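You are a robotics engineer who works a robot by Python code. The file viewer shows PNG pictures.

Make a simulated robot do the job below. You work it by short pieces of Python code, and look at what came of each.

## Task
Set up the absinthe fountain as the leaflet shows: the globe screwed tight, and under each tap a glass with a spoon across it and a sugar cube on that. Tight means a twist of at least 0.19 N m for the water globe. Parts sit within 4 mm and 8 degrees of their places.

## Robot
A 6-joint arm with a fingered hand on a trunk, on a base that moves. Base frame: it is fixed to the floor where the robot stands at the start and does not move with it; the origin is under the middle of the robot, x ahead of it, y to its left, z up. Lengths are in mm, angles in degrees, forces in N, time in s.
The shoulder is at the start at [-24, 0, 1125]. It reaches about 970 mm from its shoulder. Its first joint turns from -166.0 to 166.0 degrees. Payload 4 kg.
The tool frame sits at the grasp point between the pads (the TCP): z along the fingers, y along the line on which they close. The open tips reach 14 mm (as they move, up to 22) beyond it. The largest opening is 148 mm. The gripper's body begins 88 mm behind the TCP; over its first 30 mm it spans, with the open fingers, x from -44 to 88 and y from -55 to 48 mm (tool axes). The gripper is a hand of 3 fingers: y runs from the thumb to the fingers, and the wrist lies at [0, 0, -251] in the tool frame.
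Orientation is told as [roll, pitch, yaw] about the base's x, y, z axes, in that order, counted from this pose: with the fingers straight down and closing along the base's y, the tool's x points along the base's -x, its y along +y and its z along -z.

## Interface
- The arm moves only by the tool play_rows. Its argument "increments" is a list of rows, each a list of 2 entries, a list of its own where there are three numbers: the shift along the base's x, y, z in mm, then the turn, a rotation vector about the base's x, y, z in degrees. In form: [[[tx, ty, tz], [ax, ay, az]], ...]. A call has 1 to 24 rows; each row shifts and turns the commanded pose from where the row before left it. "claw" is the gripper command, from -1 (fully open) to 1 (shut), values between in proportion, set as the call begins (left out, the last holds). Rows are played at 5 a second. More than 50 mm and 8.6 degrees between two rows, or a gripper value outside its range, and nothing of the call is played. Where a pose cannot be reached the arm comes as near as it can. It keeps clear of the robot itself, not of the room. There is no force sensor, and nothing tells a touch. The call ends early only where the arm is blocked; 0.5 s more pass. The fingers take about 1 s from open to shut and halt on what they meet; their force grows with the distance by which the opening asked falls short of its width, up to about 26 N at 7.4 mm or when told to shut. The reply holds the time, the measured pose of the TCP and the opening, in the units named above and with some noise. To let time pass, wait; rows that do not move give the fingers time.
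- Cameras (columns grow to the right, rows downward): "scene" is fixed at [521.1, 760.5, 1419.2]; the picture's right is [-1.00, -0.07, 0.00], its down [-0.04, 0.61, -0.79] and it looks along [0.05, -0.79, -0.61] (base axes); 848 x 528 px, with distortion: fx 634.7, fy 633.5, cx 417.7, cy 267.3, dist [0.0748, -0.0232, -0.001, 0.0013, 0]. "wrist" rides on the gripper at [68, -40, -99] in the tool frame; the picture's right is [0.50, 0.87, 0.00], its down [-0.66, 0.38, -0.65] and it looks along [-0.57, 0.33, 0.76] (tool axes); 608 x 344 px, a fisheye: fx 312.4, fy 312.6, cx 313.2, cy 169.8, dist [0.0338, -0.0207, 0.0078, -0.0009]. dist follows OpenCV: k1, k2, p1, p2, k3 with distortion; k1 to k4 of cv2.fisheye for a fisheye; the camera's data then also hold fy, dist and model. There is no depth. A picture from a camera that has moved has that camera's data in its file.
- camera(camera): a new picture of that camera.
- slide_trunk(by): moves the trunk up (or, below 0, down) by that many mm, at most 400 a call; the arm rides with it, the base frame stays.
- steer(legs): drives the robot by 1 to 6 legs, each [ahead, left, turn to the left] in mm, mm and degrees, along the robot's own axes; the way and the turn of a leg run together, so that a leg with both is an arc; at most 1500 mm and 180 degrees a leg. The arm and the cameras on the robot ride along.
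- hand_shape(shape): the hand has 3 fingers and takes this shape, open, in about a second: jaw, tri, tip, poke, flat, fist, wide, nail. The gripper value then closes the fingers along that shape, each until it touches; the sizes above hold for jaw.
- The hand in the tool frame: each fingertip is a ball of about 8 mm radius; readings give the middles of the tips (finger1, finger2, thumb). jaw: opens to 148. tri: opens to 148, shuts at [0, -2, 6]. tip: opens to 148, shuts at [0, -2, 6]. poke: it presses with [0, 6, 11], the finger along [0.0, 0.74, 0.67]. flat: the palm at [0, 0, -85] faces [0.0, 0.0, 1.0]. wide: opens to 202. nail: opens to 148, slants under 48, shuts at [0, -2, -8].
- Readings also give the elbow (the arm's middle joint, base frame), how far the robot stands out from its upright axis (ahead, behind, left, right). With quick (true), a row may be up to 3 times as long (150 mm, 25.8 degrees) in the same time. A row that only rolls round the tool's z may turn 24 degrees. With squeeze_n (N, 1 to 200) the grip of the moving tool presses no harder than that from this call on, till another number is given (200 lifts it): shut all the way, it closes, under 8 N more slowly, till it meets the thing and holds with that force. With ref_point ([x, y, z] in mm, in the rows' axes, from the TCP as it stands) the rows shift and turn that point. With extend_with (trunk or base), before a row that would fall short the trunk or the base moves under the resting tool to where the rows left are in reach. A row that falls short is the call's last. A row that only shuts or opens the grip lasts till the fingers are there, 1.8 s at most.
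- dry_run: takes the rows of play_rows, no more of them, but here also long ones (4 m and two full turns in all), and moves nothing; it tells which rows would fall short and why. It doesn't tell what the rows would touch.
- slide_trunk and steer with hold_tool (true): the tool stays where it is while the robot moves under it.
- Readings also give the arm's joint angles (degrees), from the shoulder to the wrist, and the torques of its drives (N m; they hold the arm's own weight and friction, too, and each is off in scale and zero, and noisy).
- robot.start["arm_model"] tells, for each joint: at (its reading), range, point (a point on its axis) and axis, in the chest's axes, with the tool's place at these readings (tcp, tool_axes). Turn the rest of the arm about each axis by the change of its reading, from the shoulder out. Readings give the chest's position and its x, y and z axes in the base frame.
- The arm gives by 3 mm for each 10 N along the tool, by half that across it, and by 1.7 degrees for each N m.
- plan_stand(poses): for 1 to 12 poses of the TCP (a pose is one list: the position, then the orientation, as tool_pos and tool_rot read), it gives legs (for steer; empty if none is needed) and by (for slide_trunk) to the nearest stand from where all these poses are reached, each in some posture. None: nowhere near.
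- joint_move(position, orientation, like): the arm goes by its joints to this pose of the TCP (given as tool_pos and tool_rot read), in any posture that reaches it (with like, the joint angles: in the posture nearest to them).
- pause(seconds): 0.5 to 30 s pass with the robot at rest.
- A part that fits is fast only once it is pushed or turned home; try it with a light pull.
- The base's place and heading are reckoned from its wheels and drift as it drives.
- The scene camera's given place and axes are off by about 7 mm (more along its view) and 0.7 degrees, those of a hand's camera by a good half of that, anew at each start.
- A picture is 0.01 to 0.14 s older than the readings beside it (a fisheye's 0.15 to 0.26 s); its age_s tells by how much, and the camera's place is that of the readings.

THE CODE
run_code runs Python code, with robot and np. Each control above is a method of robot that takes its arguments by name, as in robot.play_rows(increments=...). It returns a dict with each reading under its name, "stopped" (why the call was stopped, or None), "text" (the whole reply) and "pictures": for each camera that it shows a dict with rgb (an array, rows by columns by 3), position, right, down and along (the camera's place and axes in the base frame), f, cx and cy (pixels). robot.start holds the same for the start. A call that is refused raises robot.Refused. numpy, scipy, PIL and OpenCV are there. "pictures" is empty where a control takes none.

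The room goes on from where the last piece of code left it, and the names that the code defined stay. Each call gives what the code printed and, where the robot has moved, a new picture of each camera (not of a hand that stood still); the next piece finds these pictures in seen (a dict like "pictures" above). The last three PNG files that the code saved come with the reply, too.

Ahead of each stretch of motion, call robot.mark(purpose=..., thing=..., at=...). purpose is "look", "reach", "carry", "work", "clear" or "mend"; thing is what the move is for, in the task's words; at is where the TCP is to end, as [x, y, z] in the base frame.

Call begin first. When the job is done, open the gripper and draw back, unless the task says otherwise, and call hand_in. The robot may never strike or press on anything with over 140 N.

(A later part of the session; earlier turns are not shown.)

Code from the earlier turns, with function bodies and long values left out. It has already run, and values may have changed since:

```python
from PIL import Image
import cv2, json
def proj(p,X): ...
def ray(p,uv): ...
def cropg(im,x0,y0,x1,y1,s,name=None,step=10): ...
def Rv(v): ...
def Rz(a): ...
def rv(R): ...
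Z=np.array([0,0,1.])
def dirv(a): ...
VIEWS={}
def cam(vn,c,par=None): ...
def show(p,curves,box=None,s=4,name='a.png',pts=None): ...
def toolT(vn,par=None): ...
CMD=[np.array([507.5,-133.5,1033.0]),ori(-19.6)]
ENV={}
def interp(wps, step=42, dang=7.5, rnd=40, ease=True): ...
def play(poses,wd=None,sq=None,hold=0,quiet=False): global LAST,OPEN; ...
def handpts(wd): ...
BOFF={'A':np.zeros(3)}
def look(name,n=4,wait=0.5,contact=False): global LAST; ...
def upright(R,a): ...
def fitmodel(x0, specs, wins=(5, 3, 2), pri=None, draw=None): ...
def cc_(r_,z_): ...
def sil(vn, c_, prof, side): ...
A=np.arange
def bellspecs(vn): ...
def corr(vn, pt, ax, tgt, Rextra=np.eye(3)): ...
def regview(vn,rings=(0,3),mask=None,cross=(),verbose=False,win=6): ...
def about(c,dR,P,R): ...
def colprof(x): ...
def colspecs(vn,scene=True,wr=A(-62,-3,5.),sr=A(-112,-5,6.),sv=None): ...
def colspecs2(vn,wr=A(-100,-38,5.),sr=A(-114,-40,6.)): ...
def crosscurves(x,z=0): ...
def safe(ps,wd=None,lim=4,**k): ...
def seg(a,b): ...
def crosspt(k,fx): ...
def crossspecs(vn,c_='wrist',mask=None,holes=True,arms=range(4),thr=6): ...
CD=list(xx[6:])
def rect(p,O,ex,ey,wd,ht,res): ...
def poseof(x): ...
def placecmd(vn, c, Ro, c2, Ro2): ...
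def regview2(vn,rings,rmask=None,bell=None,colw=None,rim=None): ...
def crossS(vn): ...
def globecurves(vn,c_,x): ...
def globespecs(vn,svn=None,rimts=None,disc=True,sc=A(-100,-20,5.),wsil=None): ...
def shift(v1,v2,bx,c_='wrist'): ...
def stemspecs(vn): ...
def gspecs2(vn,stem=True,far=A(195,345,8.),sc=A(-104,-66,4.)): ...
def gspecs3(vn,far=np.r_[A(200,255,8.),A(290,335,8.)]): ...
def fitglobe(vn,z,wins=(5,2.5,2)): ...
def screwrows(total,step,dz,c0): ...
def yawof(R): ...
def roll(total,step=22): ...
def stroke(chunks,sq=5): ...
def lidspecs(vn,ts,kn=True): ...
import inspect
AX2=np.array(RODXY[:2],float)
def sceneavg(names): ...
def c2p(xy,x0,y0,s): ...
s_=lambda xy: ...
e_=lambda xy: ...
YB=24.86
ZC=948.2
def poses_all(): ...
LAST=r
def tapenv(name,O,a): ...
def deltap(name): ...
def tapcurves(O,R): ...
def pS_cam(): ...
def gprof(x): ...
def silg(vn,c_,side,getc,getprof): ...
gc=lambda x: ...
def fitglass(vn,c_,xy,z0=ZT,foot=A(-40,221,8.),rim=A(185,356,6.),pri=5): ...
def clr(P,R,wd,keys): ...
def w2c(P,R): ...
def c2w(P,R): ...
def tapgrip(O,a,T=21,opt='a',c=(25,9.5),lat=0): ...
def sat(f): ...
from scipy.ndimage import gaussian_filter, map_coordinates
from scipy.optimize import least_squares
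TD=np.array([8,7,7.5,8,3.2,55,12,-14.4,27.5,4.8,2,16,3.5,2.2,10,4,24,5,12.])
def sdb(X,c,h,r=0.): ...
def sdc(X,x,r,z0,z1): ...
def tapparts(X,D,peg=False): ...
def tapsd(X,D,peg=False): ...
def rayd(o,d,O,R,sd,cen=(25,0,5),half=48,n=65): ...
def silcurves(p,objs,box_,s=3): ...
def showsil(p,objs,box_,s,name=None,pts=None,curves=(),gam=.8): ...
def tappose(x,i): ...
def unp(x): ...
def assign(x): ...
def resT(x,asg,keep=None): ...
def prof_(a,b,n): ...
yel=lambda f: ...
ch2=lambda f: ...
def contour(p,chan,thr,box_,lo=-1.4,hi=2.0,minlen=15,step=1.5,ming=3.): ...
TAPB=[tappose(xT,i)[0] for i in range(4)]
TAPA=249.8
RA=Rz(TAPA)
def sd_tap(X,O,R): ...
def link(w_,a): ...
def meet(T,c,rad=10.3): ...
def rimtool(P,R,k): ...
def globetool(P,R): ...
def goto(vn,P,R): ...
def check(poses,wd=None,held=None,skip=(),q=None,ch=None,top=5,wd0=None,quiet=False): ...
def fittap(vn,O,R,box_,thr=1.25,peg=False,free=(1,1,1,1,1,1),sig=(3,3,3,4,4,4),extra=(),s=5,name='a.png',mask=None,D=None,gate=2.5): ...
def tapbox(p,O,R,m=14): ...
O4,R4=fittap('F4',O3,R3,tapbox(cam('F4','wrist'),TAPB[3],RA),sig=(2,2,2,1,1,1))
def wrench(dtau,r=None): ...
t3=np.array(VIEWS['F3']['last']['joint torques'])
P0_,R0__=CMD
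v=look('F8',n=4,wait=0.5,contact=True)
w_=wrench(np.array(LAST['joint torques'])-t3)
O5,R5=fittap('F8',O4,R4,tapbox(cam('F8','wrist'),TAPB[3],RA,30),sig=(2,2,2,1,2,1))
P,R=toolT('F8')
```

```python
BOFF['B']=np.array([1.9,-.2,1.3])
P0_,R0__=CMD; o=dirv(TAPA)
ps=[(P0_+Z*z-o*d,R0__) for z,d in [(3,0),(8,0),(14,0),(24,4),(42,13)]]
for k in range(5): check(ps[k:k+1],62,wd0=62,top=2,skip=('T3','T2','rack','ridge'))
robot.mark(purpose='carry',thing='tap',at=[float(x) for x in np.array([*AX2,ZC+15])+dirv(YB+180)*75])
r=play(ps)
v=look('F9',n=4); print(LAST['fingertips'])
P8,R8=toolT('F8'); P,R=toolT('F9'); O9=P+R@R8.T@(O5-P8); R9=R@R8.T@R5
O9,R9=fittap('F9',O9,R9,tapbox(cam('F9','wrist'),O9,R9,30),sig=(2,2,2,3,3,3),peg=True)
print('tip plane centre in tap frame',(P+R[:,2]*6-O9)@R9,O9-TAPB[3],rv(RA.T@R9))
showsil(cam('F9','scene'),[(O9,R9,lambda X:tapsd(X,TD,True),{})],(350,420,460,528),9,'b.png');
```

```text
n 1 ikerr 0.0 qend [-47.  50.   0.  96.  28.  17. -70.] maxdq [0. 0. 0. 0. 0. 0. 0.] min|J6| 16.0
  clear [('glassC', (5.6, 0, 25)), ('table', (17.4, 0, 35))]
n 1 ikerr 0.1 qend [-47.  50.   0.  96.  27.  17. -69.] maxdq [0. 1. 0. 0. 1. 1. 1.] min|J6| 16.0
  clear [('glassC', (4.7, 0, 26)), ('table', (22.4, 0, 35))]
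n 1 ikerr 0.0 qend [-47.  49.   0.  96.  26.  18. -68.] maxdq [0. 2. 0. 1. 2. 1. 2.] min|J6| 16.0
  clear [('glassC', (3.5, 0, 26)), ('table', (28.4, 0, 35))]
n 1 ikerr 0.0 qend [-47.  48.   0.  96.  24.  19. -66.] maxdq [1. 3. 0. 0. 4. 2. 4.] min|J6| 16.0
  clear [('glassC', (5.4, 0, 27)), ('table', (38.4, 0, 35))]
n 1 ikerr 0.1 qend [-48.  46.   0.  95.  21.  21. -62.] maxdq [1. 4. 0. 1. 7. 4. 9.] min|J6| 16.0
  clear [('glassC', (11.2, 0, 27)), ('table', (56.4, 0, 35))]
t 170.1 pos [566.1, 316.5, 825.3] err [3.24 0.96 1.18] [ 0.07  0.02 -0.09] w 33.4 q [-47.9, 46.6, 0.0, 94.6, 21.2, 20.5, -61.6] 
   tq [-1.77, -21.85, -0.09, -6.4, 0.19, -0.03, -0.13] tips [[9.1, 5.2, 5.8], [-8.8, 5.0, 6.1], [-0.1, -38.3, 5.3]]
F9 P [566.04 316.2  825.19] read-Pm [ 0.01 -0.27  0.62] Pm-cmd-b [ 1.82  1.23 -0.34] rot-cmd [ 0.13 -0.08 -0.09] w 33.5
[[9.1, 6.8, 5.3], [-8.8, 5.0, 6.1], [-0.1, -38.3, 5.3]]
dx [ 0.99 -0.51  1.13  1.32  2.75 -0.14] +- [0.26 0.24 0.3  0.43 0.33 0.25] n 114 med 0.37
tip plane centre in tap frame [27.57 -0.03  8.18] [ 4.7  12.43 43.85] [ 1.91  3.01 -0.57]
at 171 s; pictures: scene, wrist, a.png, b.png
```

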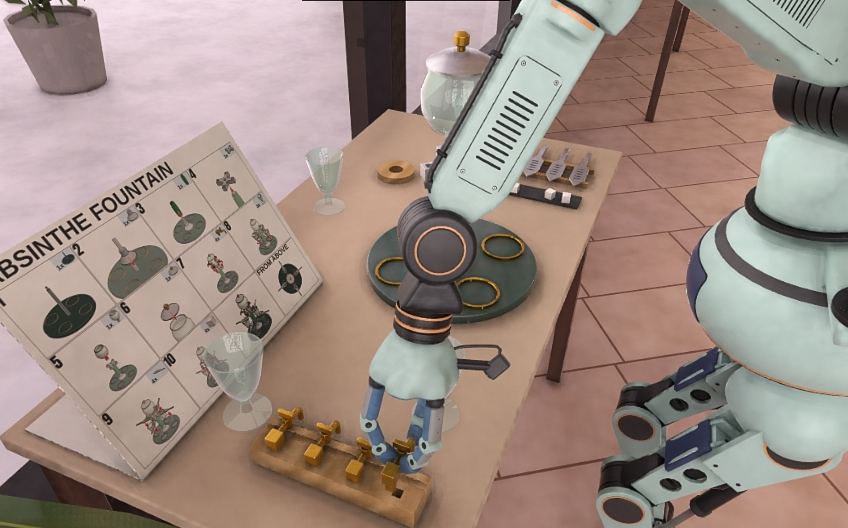

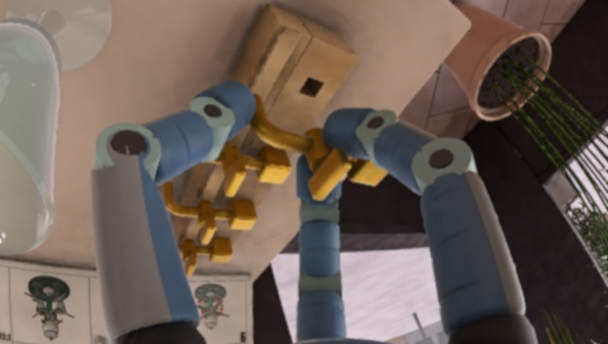

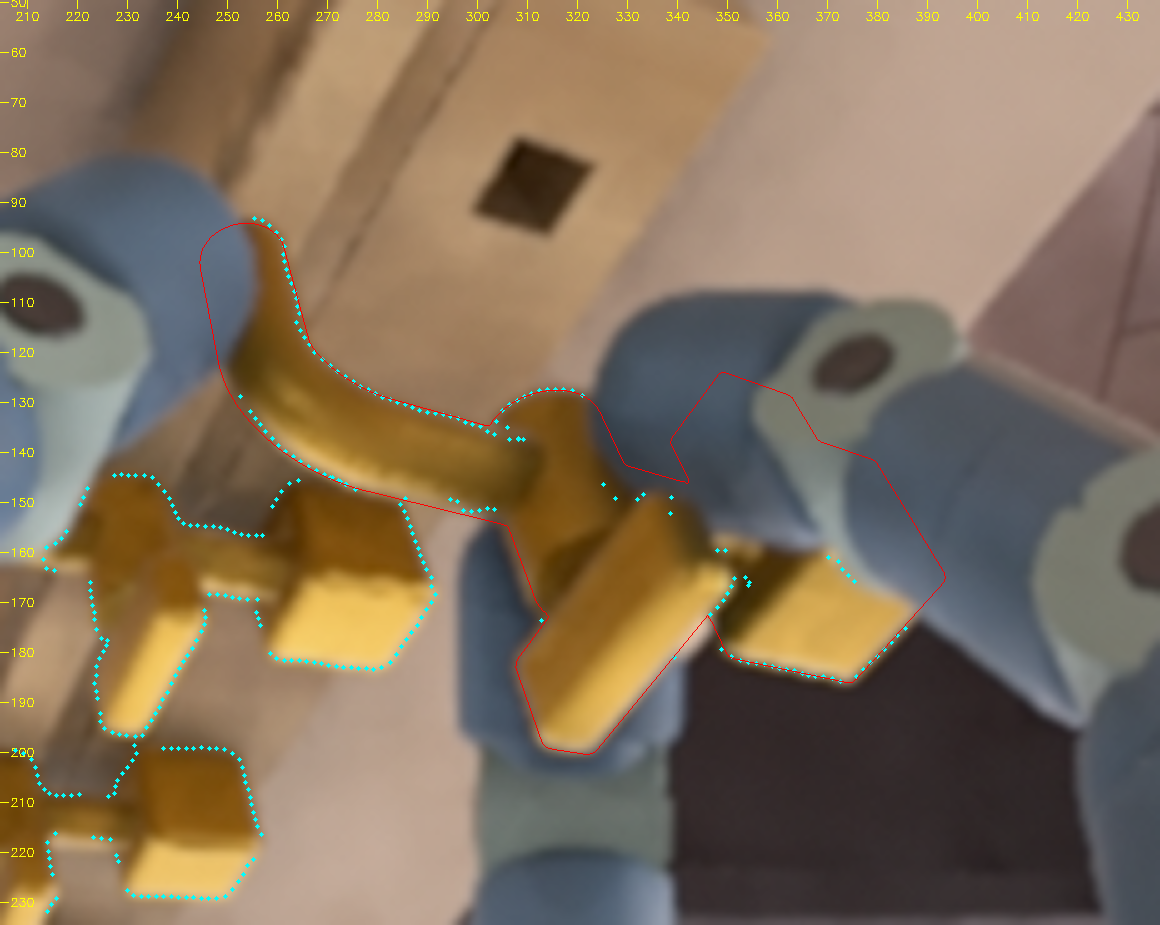

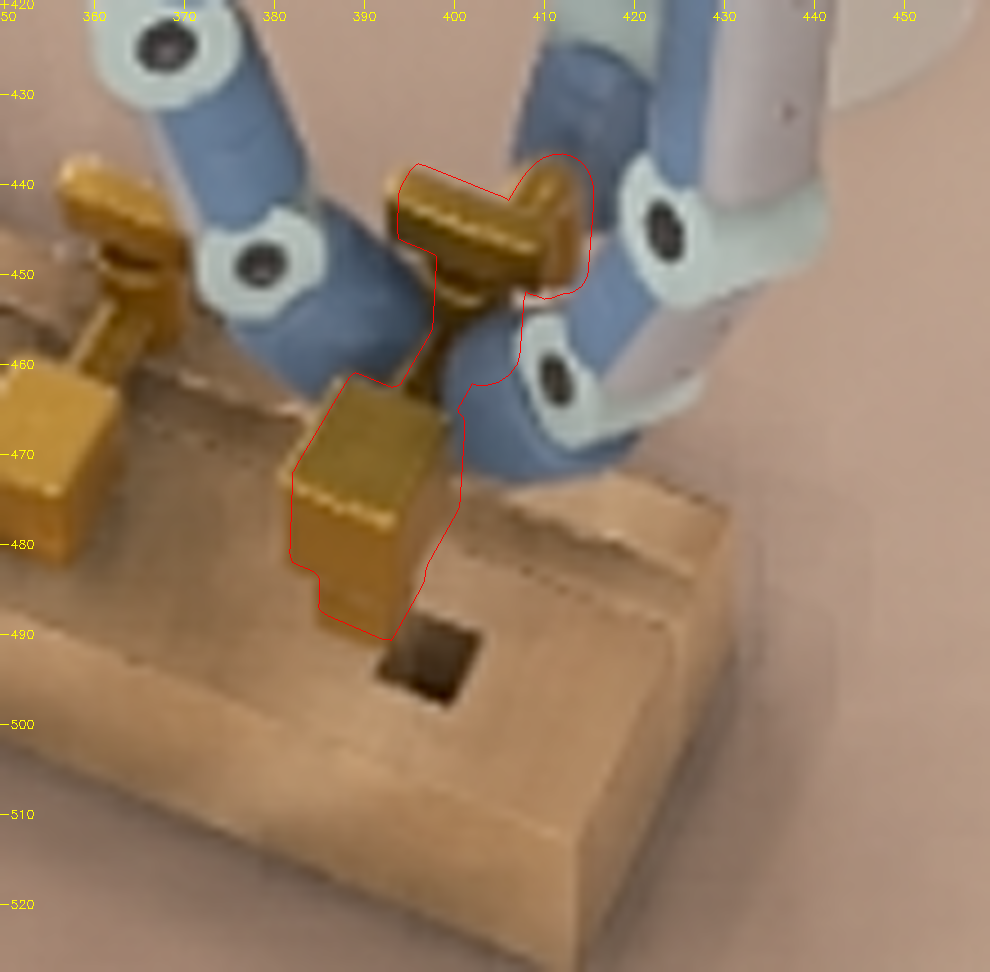

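```python
src=inspect.getsource(fittap).replace("ok=bg[:,0]>bg[:,2]*.93","ok=np.ones(len(uv),bool)").replace("keep=np.abs(res(x))<12","keep=np.abs(res(x))<g0").replace("gate=2.5)","gate=1.8,g0=7)").replace("for fs in (3,1,.4):","for fs in (2,.8,.4):")
exec(src)
p=cam('F9','wrist')
O2_,R2_=fittap('F9',TAPB[2],RA,(205,135,300,205),sig=(2,2,2,.2,.2,.3),name='b.png'); print((O2_-TAPB[2])@RA)
def sqspecs(vn,getc,R,geth,kind='gray',thr=6,mask=None,c_='wrist'):
    S=[]
    for k in range(4):
        Rk=Rz(90*k); S.append((vn,c_,lambda x,t,Rk=Rk:(np.c_[np.ones_like(t),t,0*t]*geth(x))@Rk.T@R.T+getc(x),A(-.7,.71,.14),kind,0,thr,mask))
    return S
zt=O2_[2]
xh=fitmodel([*TAPB[3][:2],5.3],sqspecs('F9',lambda x:np.array([x[0],x[1],zt]),RA,lambda x:x[2]),wins=(4,2,2))
print('hole rel T2',(np.array([*xh[:2],zt])-O2_)@RA,xh[2], 'rel T3',(np.array([*xh[:2],zt])-TAPB[3]-(O2_-TAPB[2]))@RA)
O9,R9=fittap('F9',O9,R9,(240,85,400,210),sig=(2,2,2,3,3,3),peg=True,s=6,g0=3)
P,R=toolT('F9'); print('tip plane centre in tap frame',(P+R[:,2]*6-O9)@R9,rv(RA.T@R9))
```

```text
dx [-0.17 -0.53 -0.44 -0.03 -0.06  0.19] +- [0.21 0.35 0.34 0.19 0.14 0.22] n 133 med 0.23
[-0.16 -0.62 -0.47]
tmp [569.53 332.88   5.28] +- [0.07 0.07 0.05]
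rms []
hole rel T2 [  0.57 -55.75   0.  ] 5.278691225158096 rel T3 [ 0.76 -0.59  0.  ]
dx [ 0.11 -0.02 -0.01 -0.26  0.32  0.22] +- [0.18 0.16 0.2  0.28 0.18 0.18] n 144 med 0.23
tip plane centre in tap frame [27.47 -0.01  8.2 ] [ 1.66  3.32 -0.34]
at 171 s; pictures: b.png, fit.png, a.png
```

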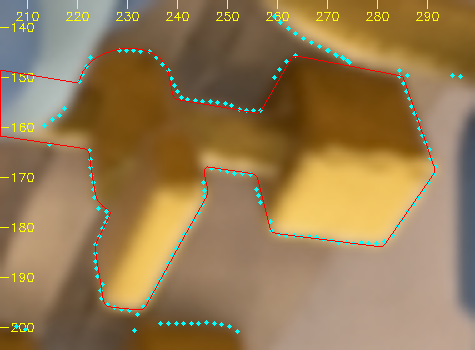

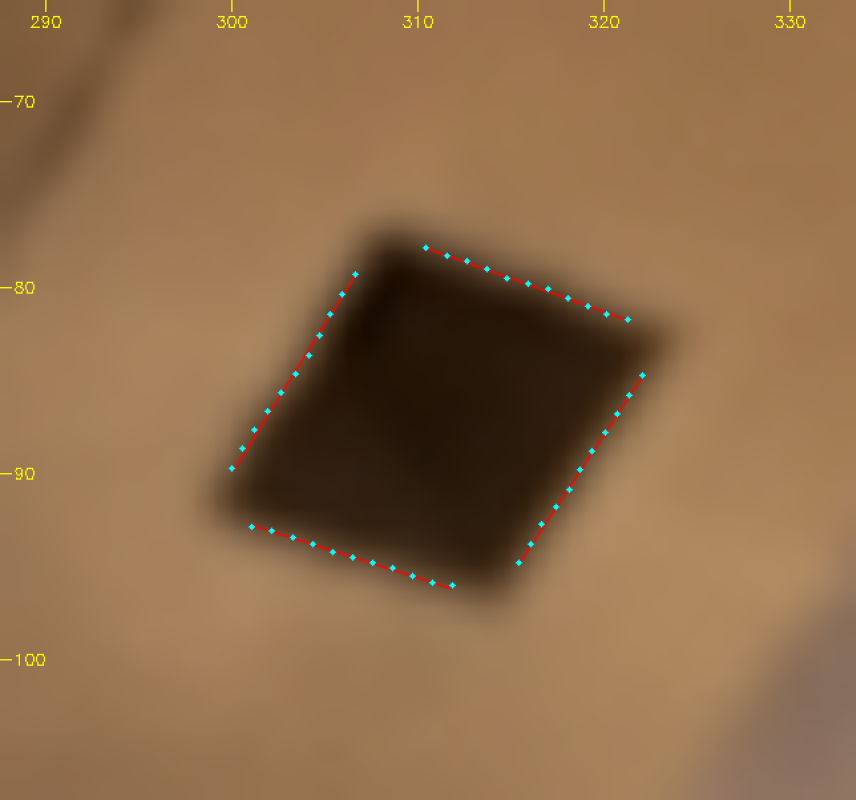

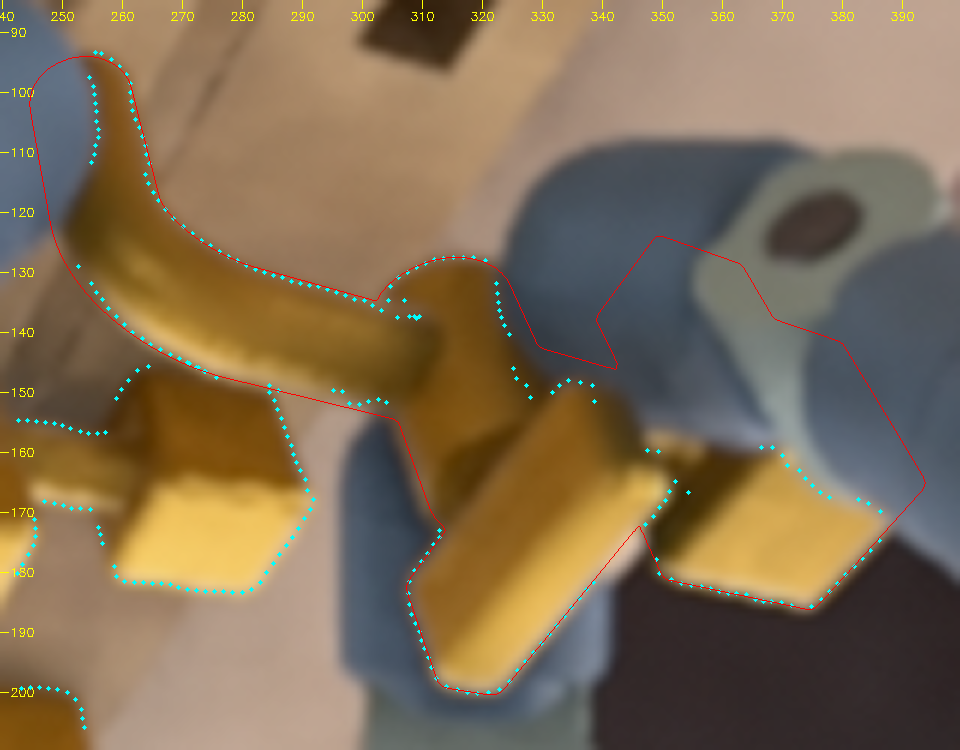

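```python
Pq,Rq=toolT('F9'); G9=(Rq.T@(O9-Pq),Rq.T@R9)
v=look('F10',n=10,wait=0); print(v['r'].get('clock'))
P,R=toolT('F10'); O10,R10=fittap('F10',P+R@G9[0],R@G9[1],(240,85,400,210),sig=(2,2,2,3,3,3),peg=True,s=6,g0=3)
print('tip plane centre in tap frame',(P+R[:,2]*6-O10)@R10,rv(RA.T@R10))
d=VIEWS['F10']['wrist']['f32']-VIEWS['F9']['wrist']['f32']
cropg(np.clip(128+d*5,0,255).astype(np.uint8),200,60,440,230,5,'b.png')
```

```text
F10 P [566.04 316.2  825.19] read-Pm [ 0.01 -0.27  0.62] Pm-cmd-b [ 1.82  1.23 -0.34] rot-cmd [ 0.13 -0.08 -0.09] w 33.5
None
dx [-0.05  0.06 -0.06 -0.08 -0.04 -0.03] +- [0.18 0.17 0.2  0.27 0.17 0.17] n 142 med 0.21
tip plane centre in tap frame [27.51 -0.07  8.25] [ 1.57  3.28 -0.37]
at 171 s; pictures: a.png, b.png
```

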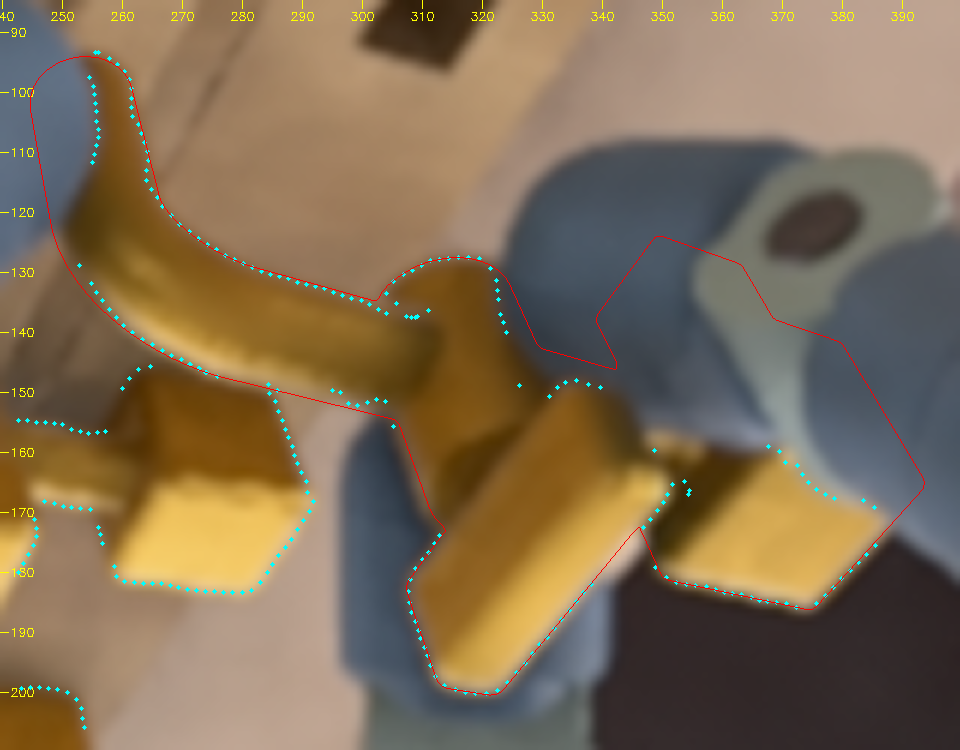

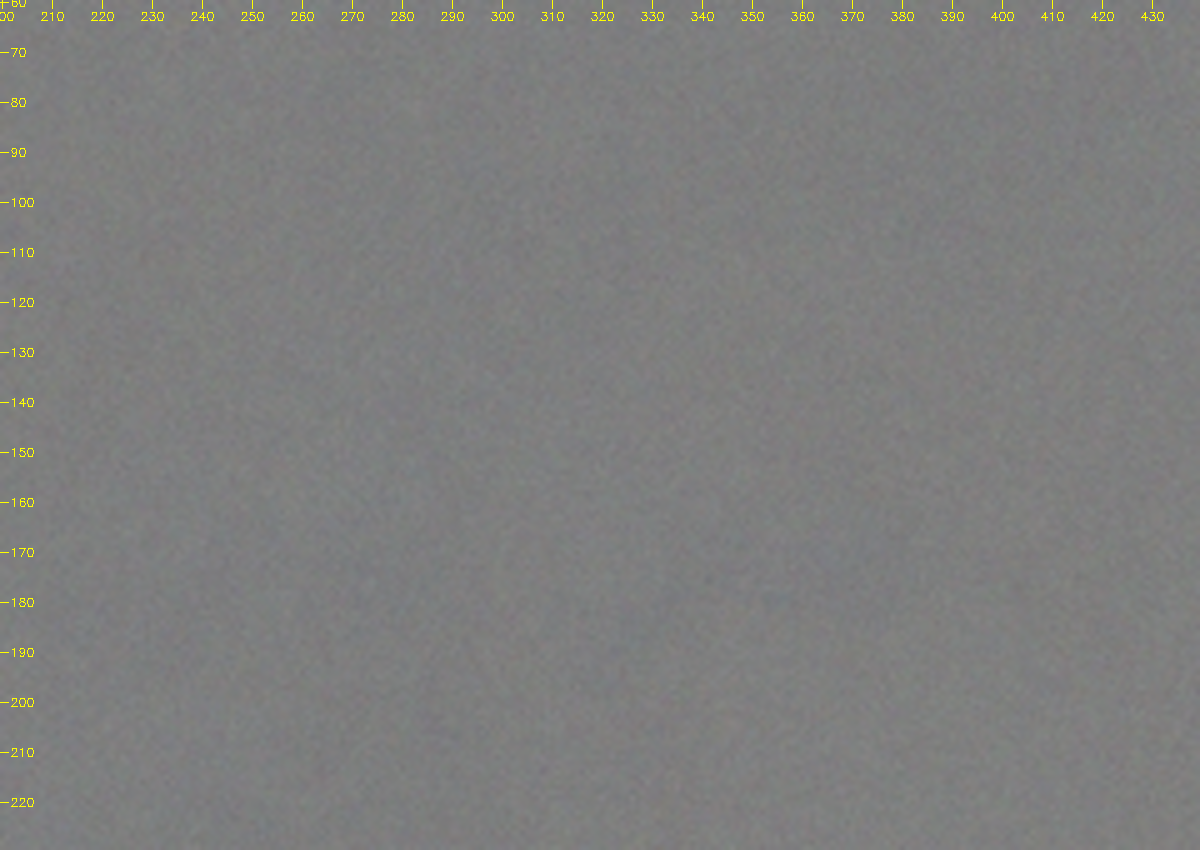

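```python
def handpts3(ws):
    H=handpts(ws[0]).copy()
    for k in (1,2): H[12*k:12*k+12]=handpts(ws[k])[12*k:12*k+12]
    return H
def tipw(): return np.clip((np.hypot(*np.array(LAST['fingertips'])[:,:2].T)-8)*2,0,148)
TPTS=np.array([[x,y,z,0] for x in(-8,8) for y in(-7.5,7.5) for z in(-1,17)]+[[x,y,-13,0] for x in(-5,5) for y in(-5,5)]+[[55,0,-10,3.5],[55,0,0,3.5],[45,0,9,3.5],[28,10,29,0],[28,-10,29,0],[28,0,4,3]],float)
def heldtap(G,ws):
    return np.vstack([np.c_[TPTS[:,:3]@G[1].T+G[0],TPTS[:,3]],handpts3(ws)[:36]])
def sock(k): return np.array([*AX2,ZC])+dirv(YB+90*k)*45
def toolfor(G,O,R): Rt=R@G[1].T; return O-Rt@G[0],Rt
hl=heldtap(G9,tipw())
a=YB+180; Rs_=Rz(a)@Rv([0,1.5,0])
Pw,Rw=toolfor(G9,sock(2)+Z*27+dirv(a)*3,Rs_); Pp,Rp=w2c(Pw,Rw)
print(Pp,np.degrees(np.arccos(-Rw[2,2])))
P0_,R0__=CMD
wps=[tuple(CMD),(P0_+[0,12,75],R0__),(np.array([455,60,985.]),Rz(-25)@R0__),(Pp+dirv(a)*55+[0,25,6],Rp),(Pp+dirv(a)*15,Rp),(Pp,Rp)]
ps=interp(wps,step=40,dang=7.5,rnd=45)
qs,e,res=check(ps,5,held=hl,wd0=5,skip=('T3',),top=7)
print(qs[::2].round(0))
for dz in (27,15,8,4,0):
    P,R=toolfor(G9,sock(2)+Z*(dz+1),Rs_); print(dz,globetool(P,R),clr(P,R,5,['globe']))
```

```text
[ 446.09 -173.16  987.09] 17.64098829171315
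n 18 ikerr 0.0 qend [ 12.   7.   0. 128.  32.  33. -83.] maxdq [7. 5. 0. 7. 3. 3. 5.] min|J6| 20.0
  clear [('globe', (-1.0, 13, 15)), ('lid', (10.4, 17, 42)), ('crossA', (14.1, 17, 78)), ('glassC', (17.0, 0, 113)), ('crossB', (35.7, 17, 77)), ('rod', (37.9, 17, 68)), ('col', (43.4, 17, 77))]
[[-48.  47.   0.  95.  21.  20. -62.]
 [-49.  40.   0.  95.  16.  26. -55.]
 [-46.  31.   0. 106.  16.  24. -53.]
 [-41.  22.   0. 118.  19.  21. -55.]
 [-34.  13.   0. 127.  23.  20. -58.]
 [-25.   5.   0. 134.  26.  21. -64.]
 [-12.   1.   0. 137.  31.  25. -74.]
 [  2.  -0.   0. 138.  34.  29. -82.]
 [ 15.   2.   0. 135.  34.  33. -88.]
 [ 12.   7.   0. 128.  32.  33. -83.]]
27 (array([  1.2,  57.5, -97.8]), np.float64(57.5)) {'globe': (8.0, 4)}
15 (array([  0.8,  52.5, -85.3]), np.float64(52.5)) {'globe': (7.4, 42)}
8 (array([  1. ,  54.6, -91.9]), np.float64(54.6)) {'globe': (4.8, 42)}
4 (array([  0.5,  45.3, -83.3]), np.float64(45.3)) {'globe': (3.3, 42)}
0 (array([  0.6,  46.5, -87.2]), np.float64(46.5)) {'globe': (1.7, 42)}
at 171 s; pictures: none, as the robot has not moved
```

```python
wps=[tuple(CMD),(P0_+[0,12,75],R0__),(np.array([425,40,985.]),Rz(-28)@R0__),(np.array([395,-100,992.]),Rp),(Pp+dirv(a)*42+[0,0,3],Rp),(Pp,Rp)]
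ps=interp(wps,step=40,dang=7.5,rnd=40)
qs=safe(ps,5,lim=6,held=hl,wd0=5,skip=('T3',),top=7); print(qs[:,3].max())
robot.mark(purpose='carry',thing='tap',at=[float(x) for x in Pp-Z*27])
r=play(ps)
ENV.pop('T3')
v=look('G1',n=8); print(LAST['fingertips'])
P,R=toolT('G1'); O1,R1=fittap('G1',P+R@G9[0],R@G9[1],(240,85,400,210),sig=(2,2,2,3,3,3),peg=True,s=6,g0=4,name='t.png')
print('tip plane centre in tap frame',(P+R[:,2]*6-O1)@R1,rv(Rz(a).T@R1),(O1-sock(2))@Rz(a))
xc0=np.array([*AX2,ZC,YB,0,0])
show(cam('G1','wrist'),crosscurves(xc0),[200,0,520,220],4,'a.png')
showsil(cam('G1','scene'),[(O1,R1,lambda X:tapsd(X,TD,True),{})],(440,60,580,200),7,'b.png',curves=crosscurves(xc0));
```

```text
n 19 ikerr 0.0 qend [ 12.   7.   0. 128.  32.  33. -83.] maxdq [7. 5. 0. 7. 3. 3. 6.] min|J6| 18.0
  clear [('globe', (7.7, 18, 71)), ('lid', (10.4, 18, 42)), ('crossA', (14.1, 18, 78)), ('glassC', (16.6, 0, 113)), ('crossB', (35.7, 18, 77)), ('rod', (37.9, 18, 68)), ('col', (43.4, 18, 77))]
141.79344128219162
t 174.7 pos [448.4, -171.8, 990.1] err [2.31 1.36 3.01] [ 0.07 -0.11  0.1 ] w 33.4 q [11.4, 7.1, 0.0, 127.7, 32.2, 33.2, -82.2] 
   tq [0.87, -12.92, -0.32, -6.25, 0.28, 0.04, -0.08] tips [[9.1, 6.8, 5.3], [-8.6, 6.0, 6.1], [-0.1, -38.2, 5.5]]
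G1 P [ 448.2  -172.24  989.64] read-Pm [ 0.01 -0.25  0.13] Pm-cmd-b [0.31 1.61 1.78] rot-cmd [ 0.12 -0.21  0.07] w 33.1
[[9.0, 6.8, 6.0], [-8.6, 6.0, 6.1], [-0.3, -36.5, 4.7]]
dx [ 0.8  -1.69  1.55 -0.    0.72 -1.5 ] +- [0.49 0.38 0.44 0.68 0.21 0.21] n 96 med 0.23
tip plane centre in tap frame [26.67  1.72  6.67] [-0.05  2.46 -1.43] [ 3.02 -2.01 30.21]
at 175 s; pictures: scene, wrist, t.png, a.png, b.png
```

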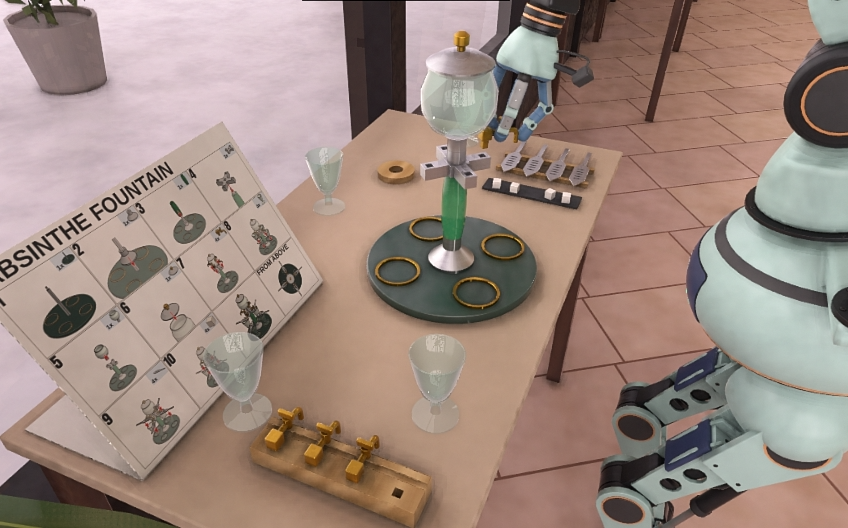

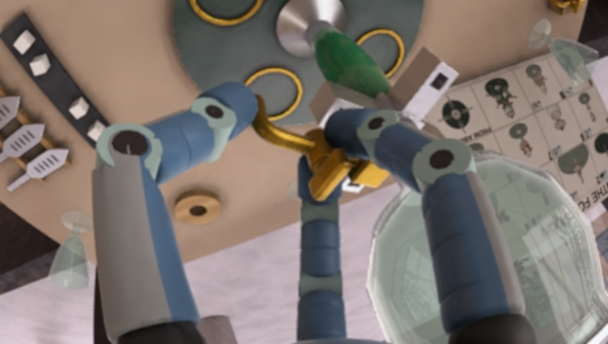

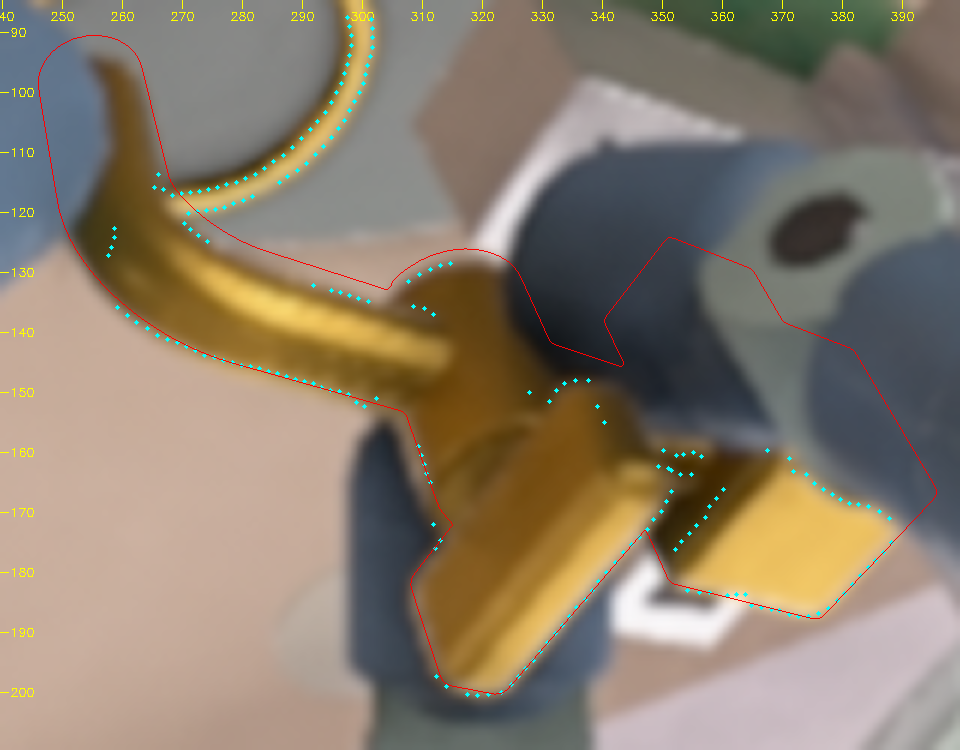

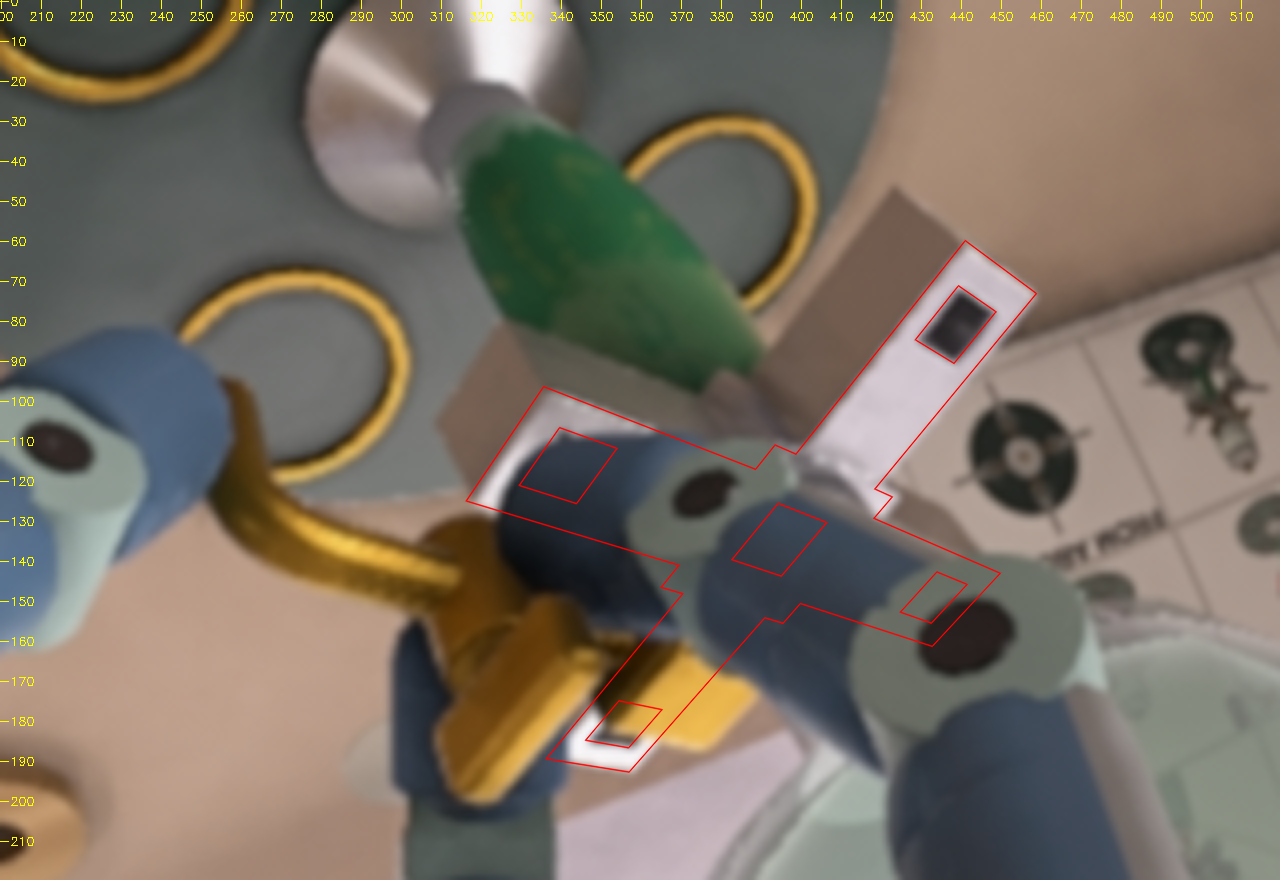

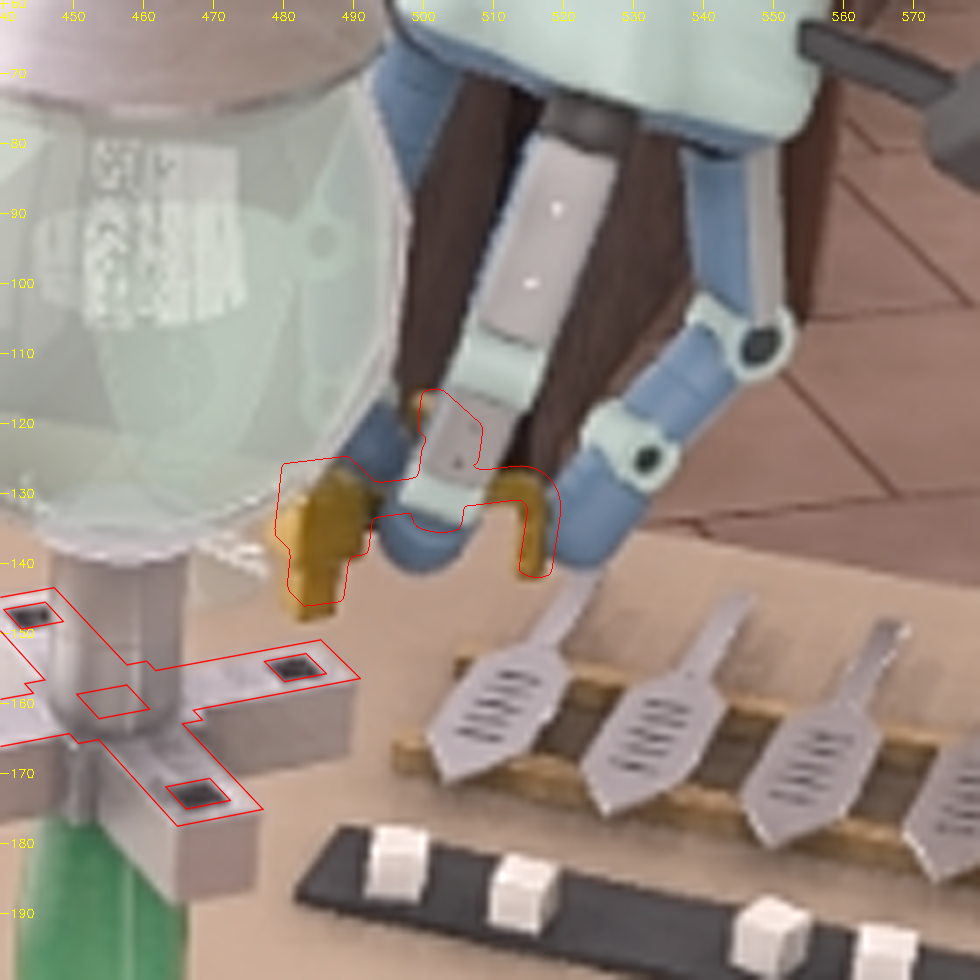

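```python
from scipy.ndimage import spline_filter
def handspheres(vn,dense=3):
    L=VIEWS[vn]['last']; T_=np.array(L['fingertips']); ws=np.clip((np.hypot(*T_[:,:2].T)-8)*2,0,148); H=handpts3(ws); P,R=toolT(vn); out=[H[36:]]
    for k in range(3):
        h=np.vstack([[*(dirv([30,150,270][k])*36-Z*86),11.5],H[12*k:12*k+12]]); out.append(np.array([np.interp(np.arange(0,12.01,1/dense),np.arange(13),h[:,j]) for j in range(4)]).T)
    H=np.vstack(out); return H[:,:3]@R.T+P,H[:,3]
def occl(vn,c_,X,margin=1.5,back=3):
    C,r_=handspheres(vn); o=cam(vn,c_)['position']; d=X-o; L=np.linalg.norm(d,axis=1); d/=L[:,None]
    if c_=='wrist': k=np.linalg.norm(C-o,axis=1)>45; C,r_=C[k],r_[k]
    t=d@(C-o).T; pr=np.sqrt(np.maximum(((C-o)**2).sum(1)[None]-t**2,0)); return ((pr<r_+margin)&(t>0)&(t-np.sqrt(np.maximum(r_**2-pr**2,0))<L[:,None]+back)).any(1)
def edgesearch(p,uv,n,win,ming=3.):
    if 'spl' not in p: p['spl']=[spline_filter(p['f32'][...,ch].astype(float),3) for ch in range(3)]
    sm=lambda G:np.stack([map_coordinates(p['spl'][ch],[G[...,1],G[...,0]],order=3,mode='nearest',prefilter=False) for ch in range(3)],-1)
    tg=np.c_[-n[:,1],n[:,0]]; ss=np.arange(-win-1,win+1.01,.1); G=uv[:,None]+n[:,None]*ss[None,:,None]; val=sum(sm(G+tg[:,None]*k_) for k_ in(-.7,0,.7))/3
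    gr=np.gradient(gaussian_filter(val,(0,3,0)),ss,axis=1); m=gr.mean(-1,keepdims=True); dd=np.sqrt((m[...,0])**2+2*((gr-m)**2).sum(-1)); dd[:,np.abs(ss)>win]=0; j=dd.argmax(1); off=ss[j]
    h,w_=p['f32'].shape[:2]; ok=(dd.max(1)>ming)&(np.abs(off)<win-.15)&(uv[:,0]>3)&(uv[:,0]<w_-4)&(uv[:,1]>3)&(uv[:,1]<h-4)
    return uv+n*off[:,None],ok
def modelsil(p,O,R,sd,box_,step=1.5,**kw):
    x0,y0,x1,y1=box_; s=4; m=cv2.resize(silcurves(p,[(O,R,sd,kw)],box_).astype(np.float32),None,fx=s,fy=s,interpolation=cv2.INTER_LINEAR)
    cs,_=cv2.findContours((m<0).astype(np.uint8),cv2.RETR_LIST,cv2.CHAIN_APPROX_NONE); UV=[];NN=[]
    for c in cs:
        if len(c)<30: continue
        c=gaussian_filter(c[:,0].astype(float),(2,0),mode='wrap'); t1=np.roll(c,-5,0)-c; t2=c-np.roll(c,5,0); t1/=np.linalg.norm(t1,axis=1)[:,None]+1e-9; t2/=np.linalg.norm(t2,axis=1)[:,None]+1e-9
        tg=t1+t2; tg/=np.linalg.norm(tg,axis=1)[:,None]+1e-9; k=np.zeros(len(c),bool); k[::int(step*s)]=True; k&=(t1*t2).sum(1)>.9
        UV.append((c[k]+.5)/s-.5+[x0,y0]); NN.append(np.c_[-tg[k,1],tg[k,0]])
    return np.vstack(UV),np.vstack(NN)
def fitobj(views,O,R,sd,sig,cen=(25,0,10),wins=(3,2,1.6),name='t.png',masks={},half=48,boxf=None,s=6,verbose=True):
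    sg=np.array(sig,float); cen=np.array(cen,float); kw=dict(cen=cen,half=half); boxf=boxf or tapbox
    def pose(x): R2=R@Rv(x[3:]); return O+R@(x[:3]+cen)-R2@cen,R2
    x=np.zeros(6); ps_=[cam(vn,c_) for vn,c_,wt in views]
    for win in wins:
        dat=[]
        for (vn,c_,wt),p in zip(views,ps_):
            O2,R2=pose(x); bx_=boxf(p,O2,R2,14 if c_=='wrist' else 8); uv,n=modelsil(p,O2,R2,sd,bx_,1.5 if c_=='wrist' else 1,**kw); d=ray(p,uv); t=rayd(p['position'],d,O2,R2,sd,**kw)[1]; X=p['position']+d*t[:,None]
            ok=~occl(vn,c_,X); uv2,ok2=edgesearch(p,uv,n,win if c_=='wrist' else max(1.4,win*.7)); ok&=ok2
            if (vn,c_) in masks: ok&=masks[(vn,c_)](uv,X)
            dat.append((p,uv2[ok],ray(p,uv2[ok]),bx_,wt))
        def res(x):
            o_=[]
            for p,uv,d,_,wt in dat: s_,t=rayd(p['position'],d,*pose(x),sd,n=49,**kw); o_.append(s_/t*p['f'])
            return o_
        fs=.25*win+.05
        def f_(x): return np.concatenate([np.sign(r_)*fs*np.sqrt(np.log1p((r_/fs)**2))*2*d_[4] for r_,d_ in zip(res(x),dat)]+[x/sg])
        jac=lambda x:np.array([(f_(x+e*sg*.01)-f_(x-e*sg*.01))/(.02*(e@sg)) for e in np.eye(6)]).T
        sol=least_squares(f_,x,jac=jac,max_nfev=10,x_scale=sg); x=sol.x
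    if verbose: print('dx',x,'+-',np.sqrt(np.diag(np.linalg.inv(sol.jac.T@sol.jac))),'n',[len(r_) for r_ in res(x)],'med',[float(np.median(np.abs(r_)).round(2)) for r_ in res(x)])
    O2,R2=pose(x)
    if name:
        ims=[showsil(p,[(O2,R2,sd,kw)],bx_,max(2,int(800/max(bx_[2]-bx_[0],bx_[3]-bx_[1])+.5)),None,uv) for p,uv,d,bx_,wt in dat]
        H=max(i.shape[0] for i in ims); Image.fromarray(np.hstack([np.pad(i,((0,H-i.shape[0]),(0,0),(0,0))) for i in ims])).save(name)
    return O2,R2
sdT=lambda X:tapsd(X,TD,True)
for vn in ('F7','F8','F10'):
    P,R=toolT(vn); O_,R_=(O4,R4) if vn!='F10' else (O10,R10)
    O_,R_=fitobj([(vn,'wrist',1)],O_,R_,(lambda X:tapsd(X,TD,vn=='F10')),(2,2,2,3,3,3),name=None); print(vn,(P+R[:,2]*6-O_)@R_,rv(RA.T@R_))
P,R=toolT('G1'); O1,R1=fitobj([('G1','wrist',1)],P+R@G9[0],R@G9[1],sdT,(2,2,2,3,3,3))
print('tip plane centre in tap frame',(P+R[:,2]*6-O1)@R1,rv(Rz(a).T@R1),(O1-sock(2))@Rz(a))
showsil(cam('G1','scene'),[(O1,R1,sdT,{})],(465,105,530,170),14,'b.png',curves=crosscurves(xc0));
```

```text
dx [-0.31  0.3  -0.77 -0.7  -0.14  0.02] +- [0.07 0.05 0.06 0.23 0.11 0.1 ] n [229] med [0.28]
F7 [29.03 -0.77  9.38] [-0.17 -0.22 -0.11]
dx [ 0.99 -0.46 -1.   -0.16  0.3   0.13] +- [0.21 0.18 0.2  0.36 0.17 0.19] n [134] med [0.23]
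F8 [28.76 -0.83  9.66] [0.37 0.22 0.  ]
dx [-0.19  0.23 -0.28  0.4   0.16  0.19] +- [0.17 0.16 0.18 0.27 0.16 0.16] n [153] med [0.21]
F10 [27.71 -0.31  8.54] [ 1.98  3.44 -0.19]
dx [ 1.73 -2.24  2.23 -0.12  0.38 -1.42] +- [0.21 0.19 0.21 0.33 0.15 0.15] n [119] med [0.17]
tip plane centre in tap frame [25.71  2.26  5.97] [-0.17  2.12 -1.36] [ 4.02 -2.61 30.71]
at 175 s; pictures: t.png, b.png
```

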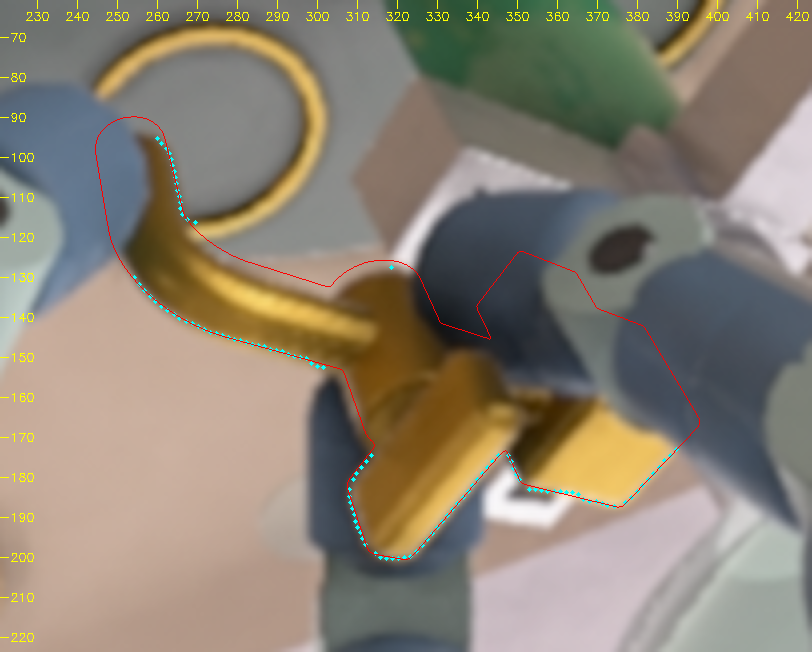

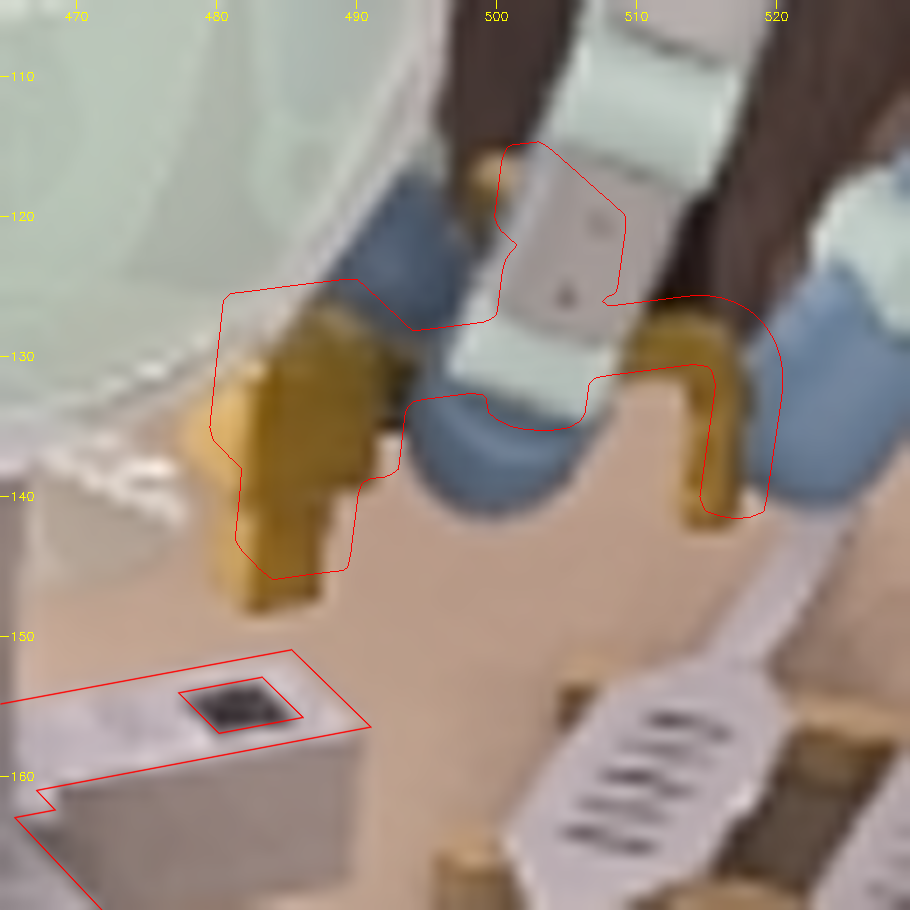

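```python
print(CD)
def crossedges(x,step=1.6):
    # top edges of the cross: points, tangents, tags
    R=Rz(x[3]); L,Wd,Hb,Ho,So=CD; P_=[];T_=[];K=[]
    for k in range(4):
        Rk=R@Rz(90*k); segs=[((L,-Wd+1.5),(L,Wd-1.5),0),((Hb+6,Wd),(L-1.5,Wd),0),((Hb+6,-Wd),(L-1.5,-Wd),0)]
        for s in(1,-1): segs+=[((45+s*So,-So+1.4),(45+s*So,So-1.4),1),((45-So+1.4,s*So),(45+So-1.4,s*So),1)]
        for a_,b_,tag in segs:
            a_=np.array([*a_,0.]);b_=np.array([*b_,0.]); n=max(3,int(np.linalg.norm(b_-a_)/step)); t=np.linspace(0,1,n)[:,None]
            P_.append((a_+t*(b_-a_))@Rk.T+x[:3]); T_.append(np.tile((b_-a_)@Rk.T/np.linalg.norm(b_-a_),(n,1))); K+=[(k,tag)]*n
    return np.vstack(P_),np.vstack(T_),np.array(K)
def hidden(vn,c_,X,taps):
    o=cam(vn,c_)['position']; d=X-o; L=np.linalg.norm(d,axis=1); d/=L[:,None]; h=occl(vn,c_,X,2.5,0)
    for O,R in taps: s_,t=rayd(o,d,O,R,sdT); h|=(s_<1.5)&(t<L+3)
    t=np.linspace(.05,1,80); Y=o+d[:,None]*(L[:,None]*t)[...,None]; rr=np.hypot(Y[...,0]-AX2[0],Y[...,1]-AX2[1])
    h|=((rr<np.interp(Y[...,2],[948,980,982,992,1004,1020,1040,1060,1100],[16.5,16.5,21,32,42,52,58,58,50]))&(Y[...,2]>949)&(Y[...,2]<1110)).any(1)
    return h
def fitcross(vn,c_,x0,taps,sig=(2,2,1,1.5),wins=(3,2,1.5),name='c.png'):
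    p=cam(vn,c_); x=np.array(x0[:4],float); sg=np.array(sig,float); xi_=x.copy()
    for win in wins:
        X,T_,K=crossedges(x); uv=proj(p,X); tg=proj(p,X+T_*.1)-uv; tg/=np.linalg.norm(tg,axis=1)[:,None]; n=np.c_[-tg[:,1],tg[:,0]]
        u2,ok=edgesearch(p,uv,n,win if c_=='wrist' else max(1.2,win*.6),8); ok&=~hidden(vn,c_,X,taps); fs=.2*win+.05
        res=lambda x:((proj(p,crossedges(x)[0])-u2)*n).sum(1)[ok]
        f_=lambda x:np.r_[np.sign(res(x))*fs*np.sqrt(np.log1p((res(x)/fs)**2))*2,(x-xi_)/sg]
        sol=least_squares(f_,x,x_scale=sg,diff_step=1e-6,max_nfev=30); x=sol.x
    print(vn,c_,'cross',x-xi_,'+-',np.sqrt(np.diag(np.linalg.inv(sol.jac.T@sol.jac))),ok.sum(),np.median(np.abs(res(x))).round(2))
    if name: show(p,crosscurves(np.r_[x,0,0]),None,None,name,u2[ok])
    return x
P,R=toolT('G1'); Op,Rp_=P+R@G9[0],R@G9[1]
xw=fitcross('G1','wrist',xc0,[(Op,Rp_)],name='a.png'); xs_=fitcross('G1','scene',xc0,[(Op,Rp_)],sig=(2,2,.05,1.5),name='b.png')
```

```text
[np.float64(56.311101709660036), np.float64(10.095532794510877), np.float64(14.999999989063737), np.float64(6.144810973914649), np.float64(5.238568254488876)]
G1 wrist cross [ 1.32  0.43 -0.54  0.14] +- [0.27 0.1  0.21 0.13] 82 0.11
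G1 scene cross [ 0.48  0.95 -0.    0.38] +- [0.14 0.18 0.05 0.19] 212 0.15
at 175 s; pictures: a.png, b.png
```

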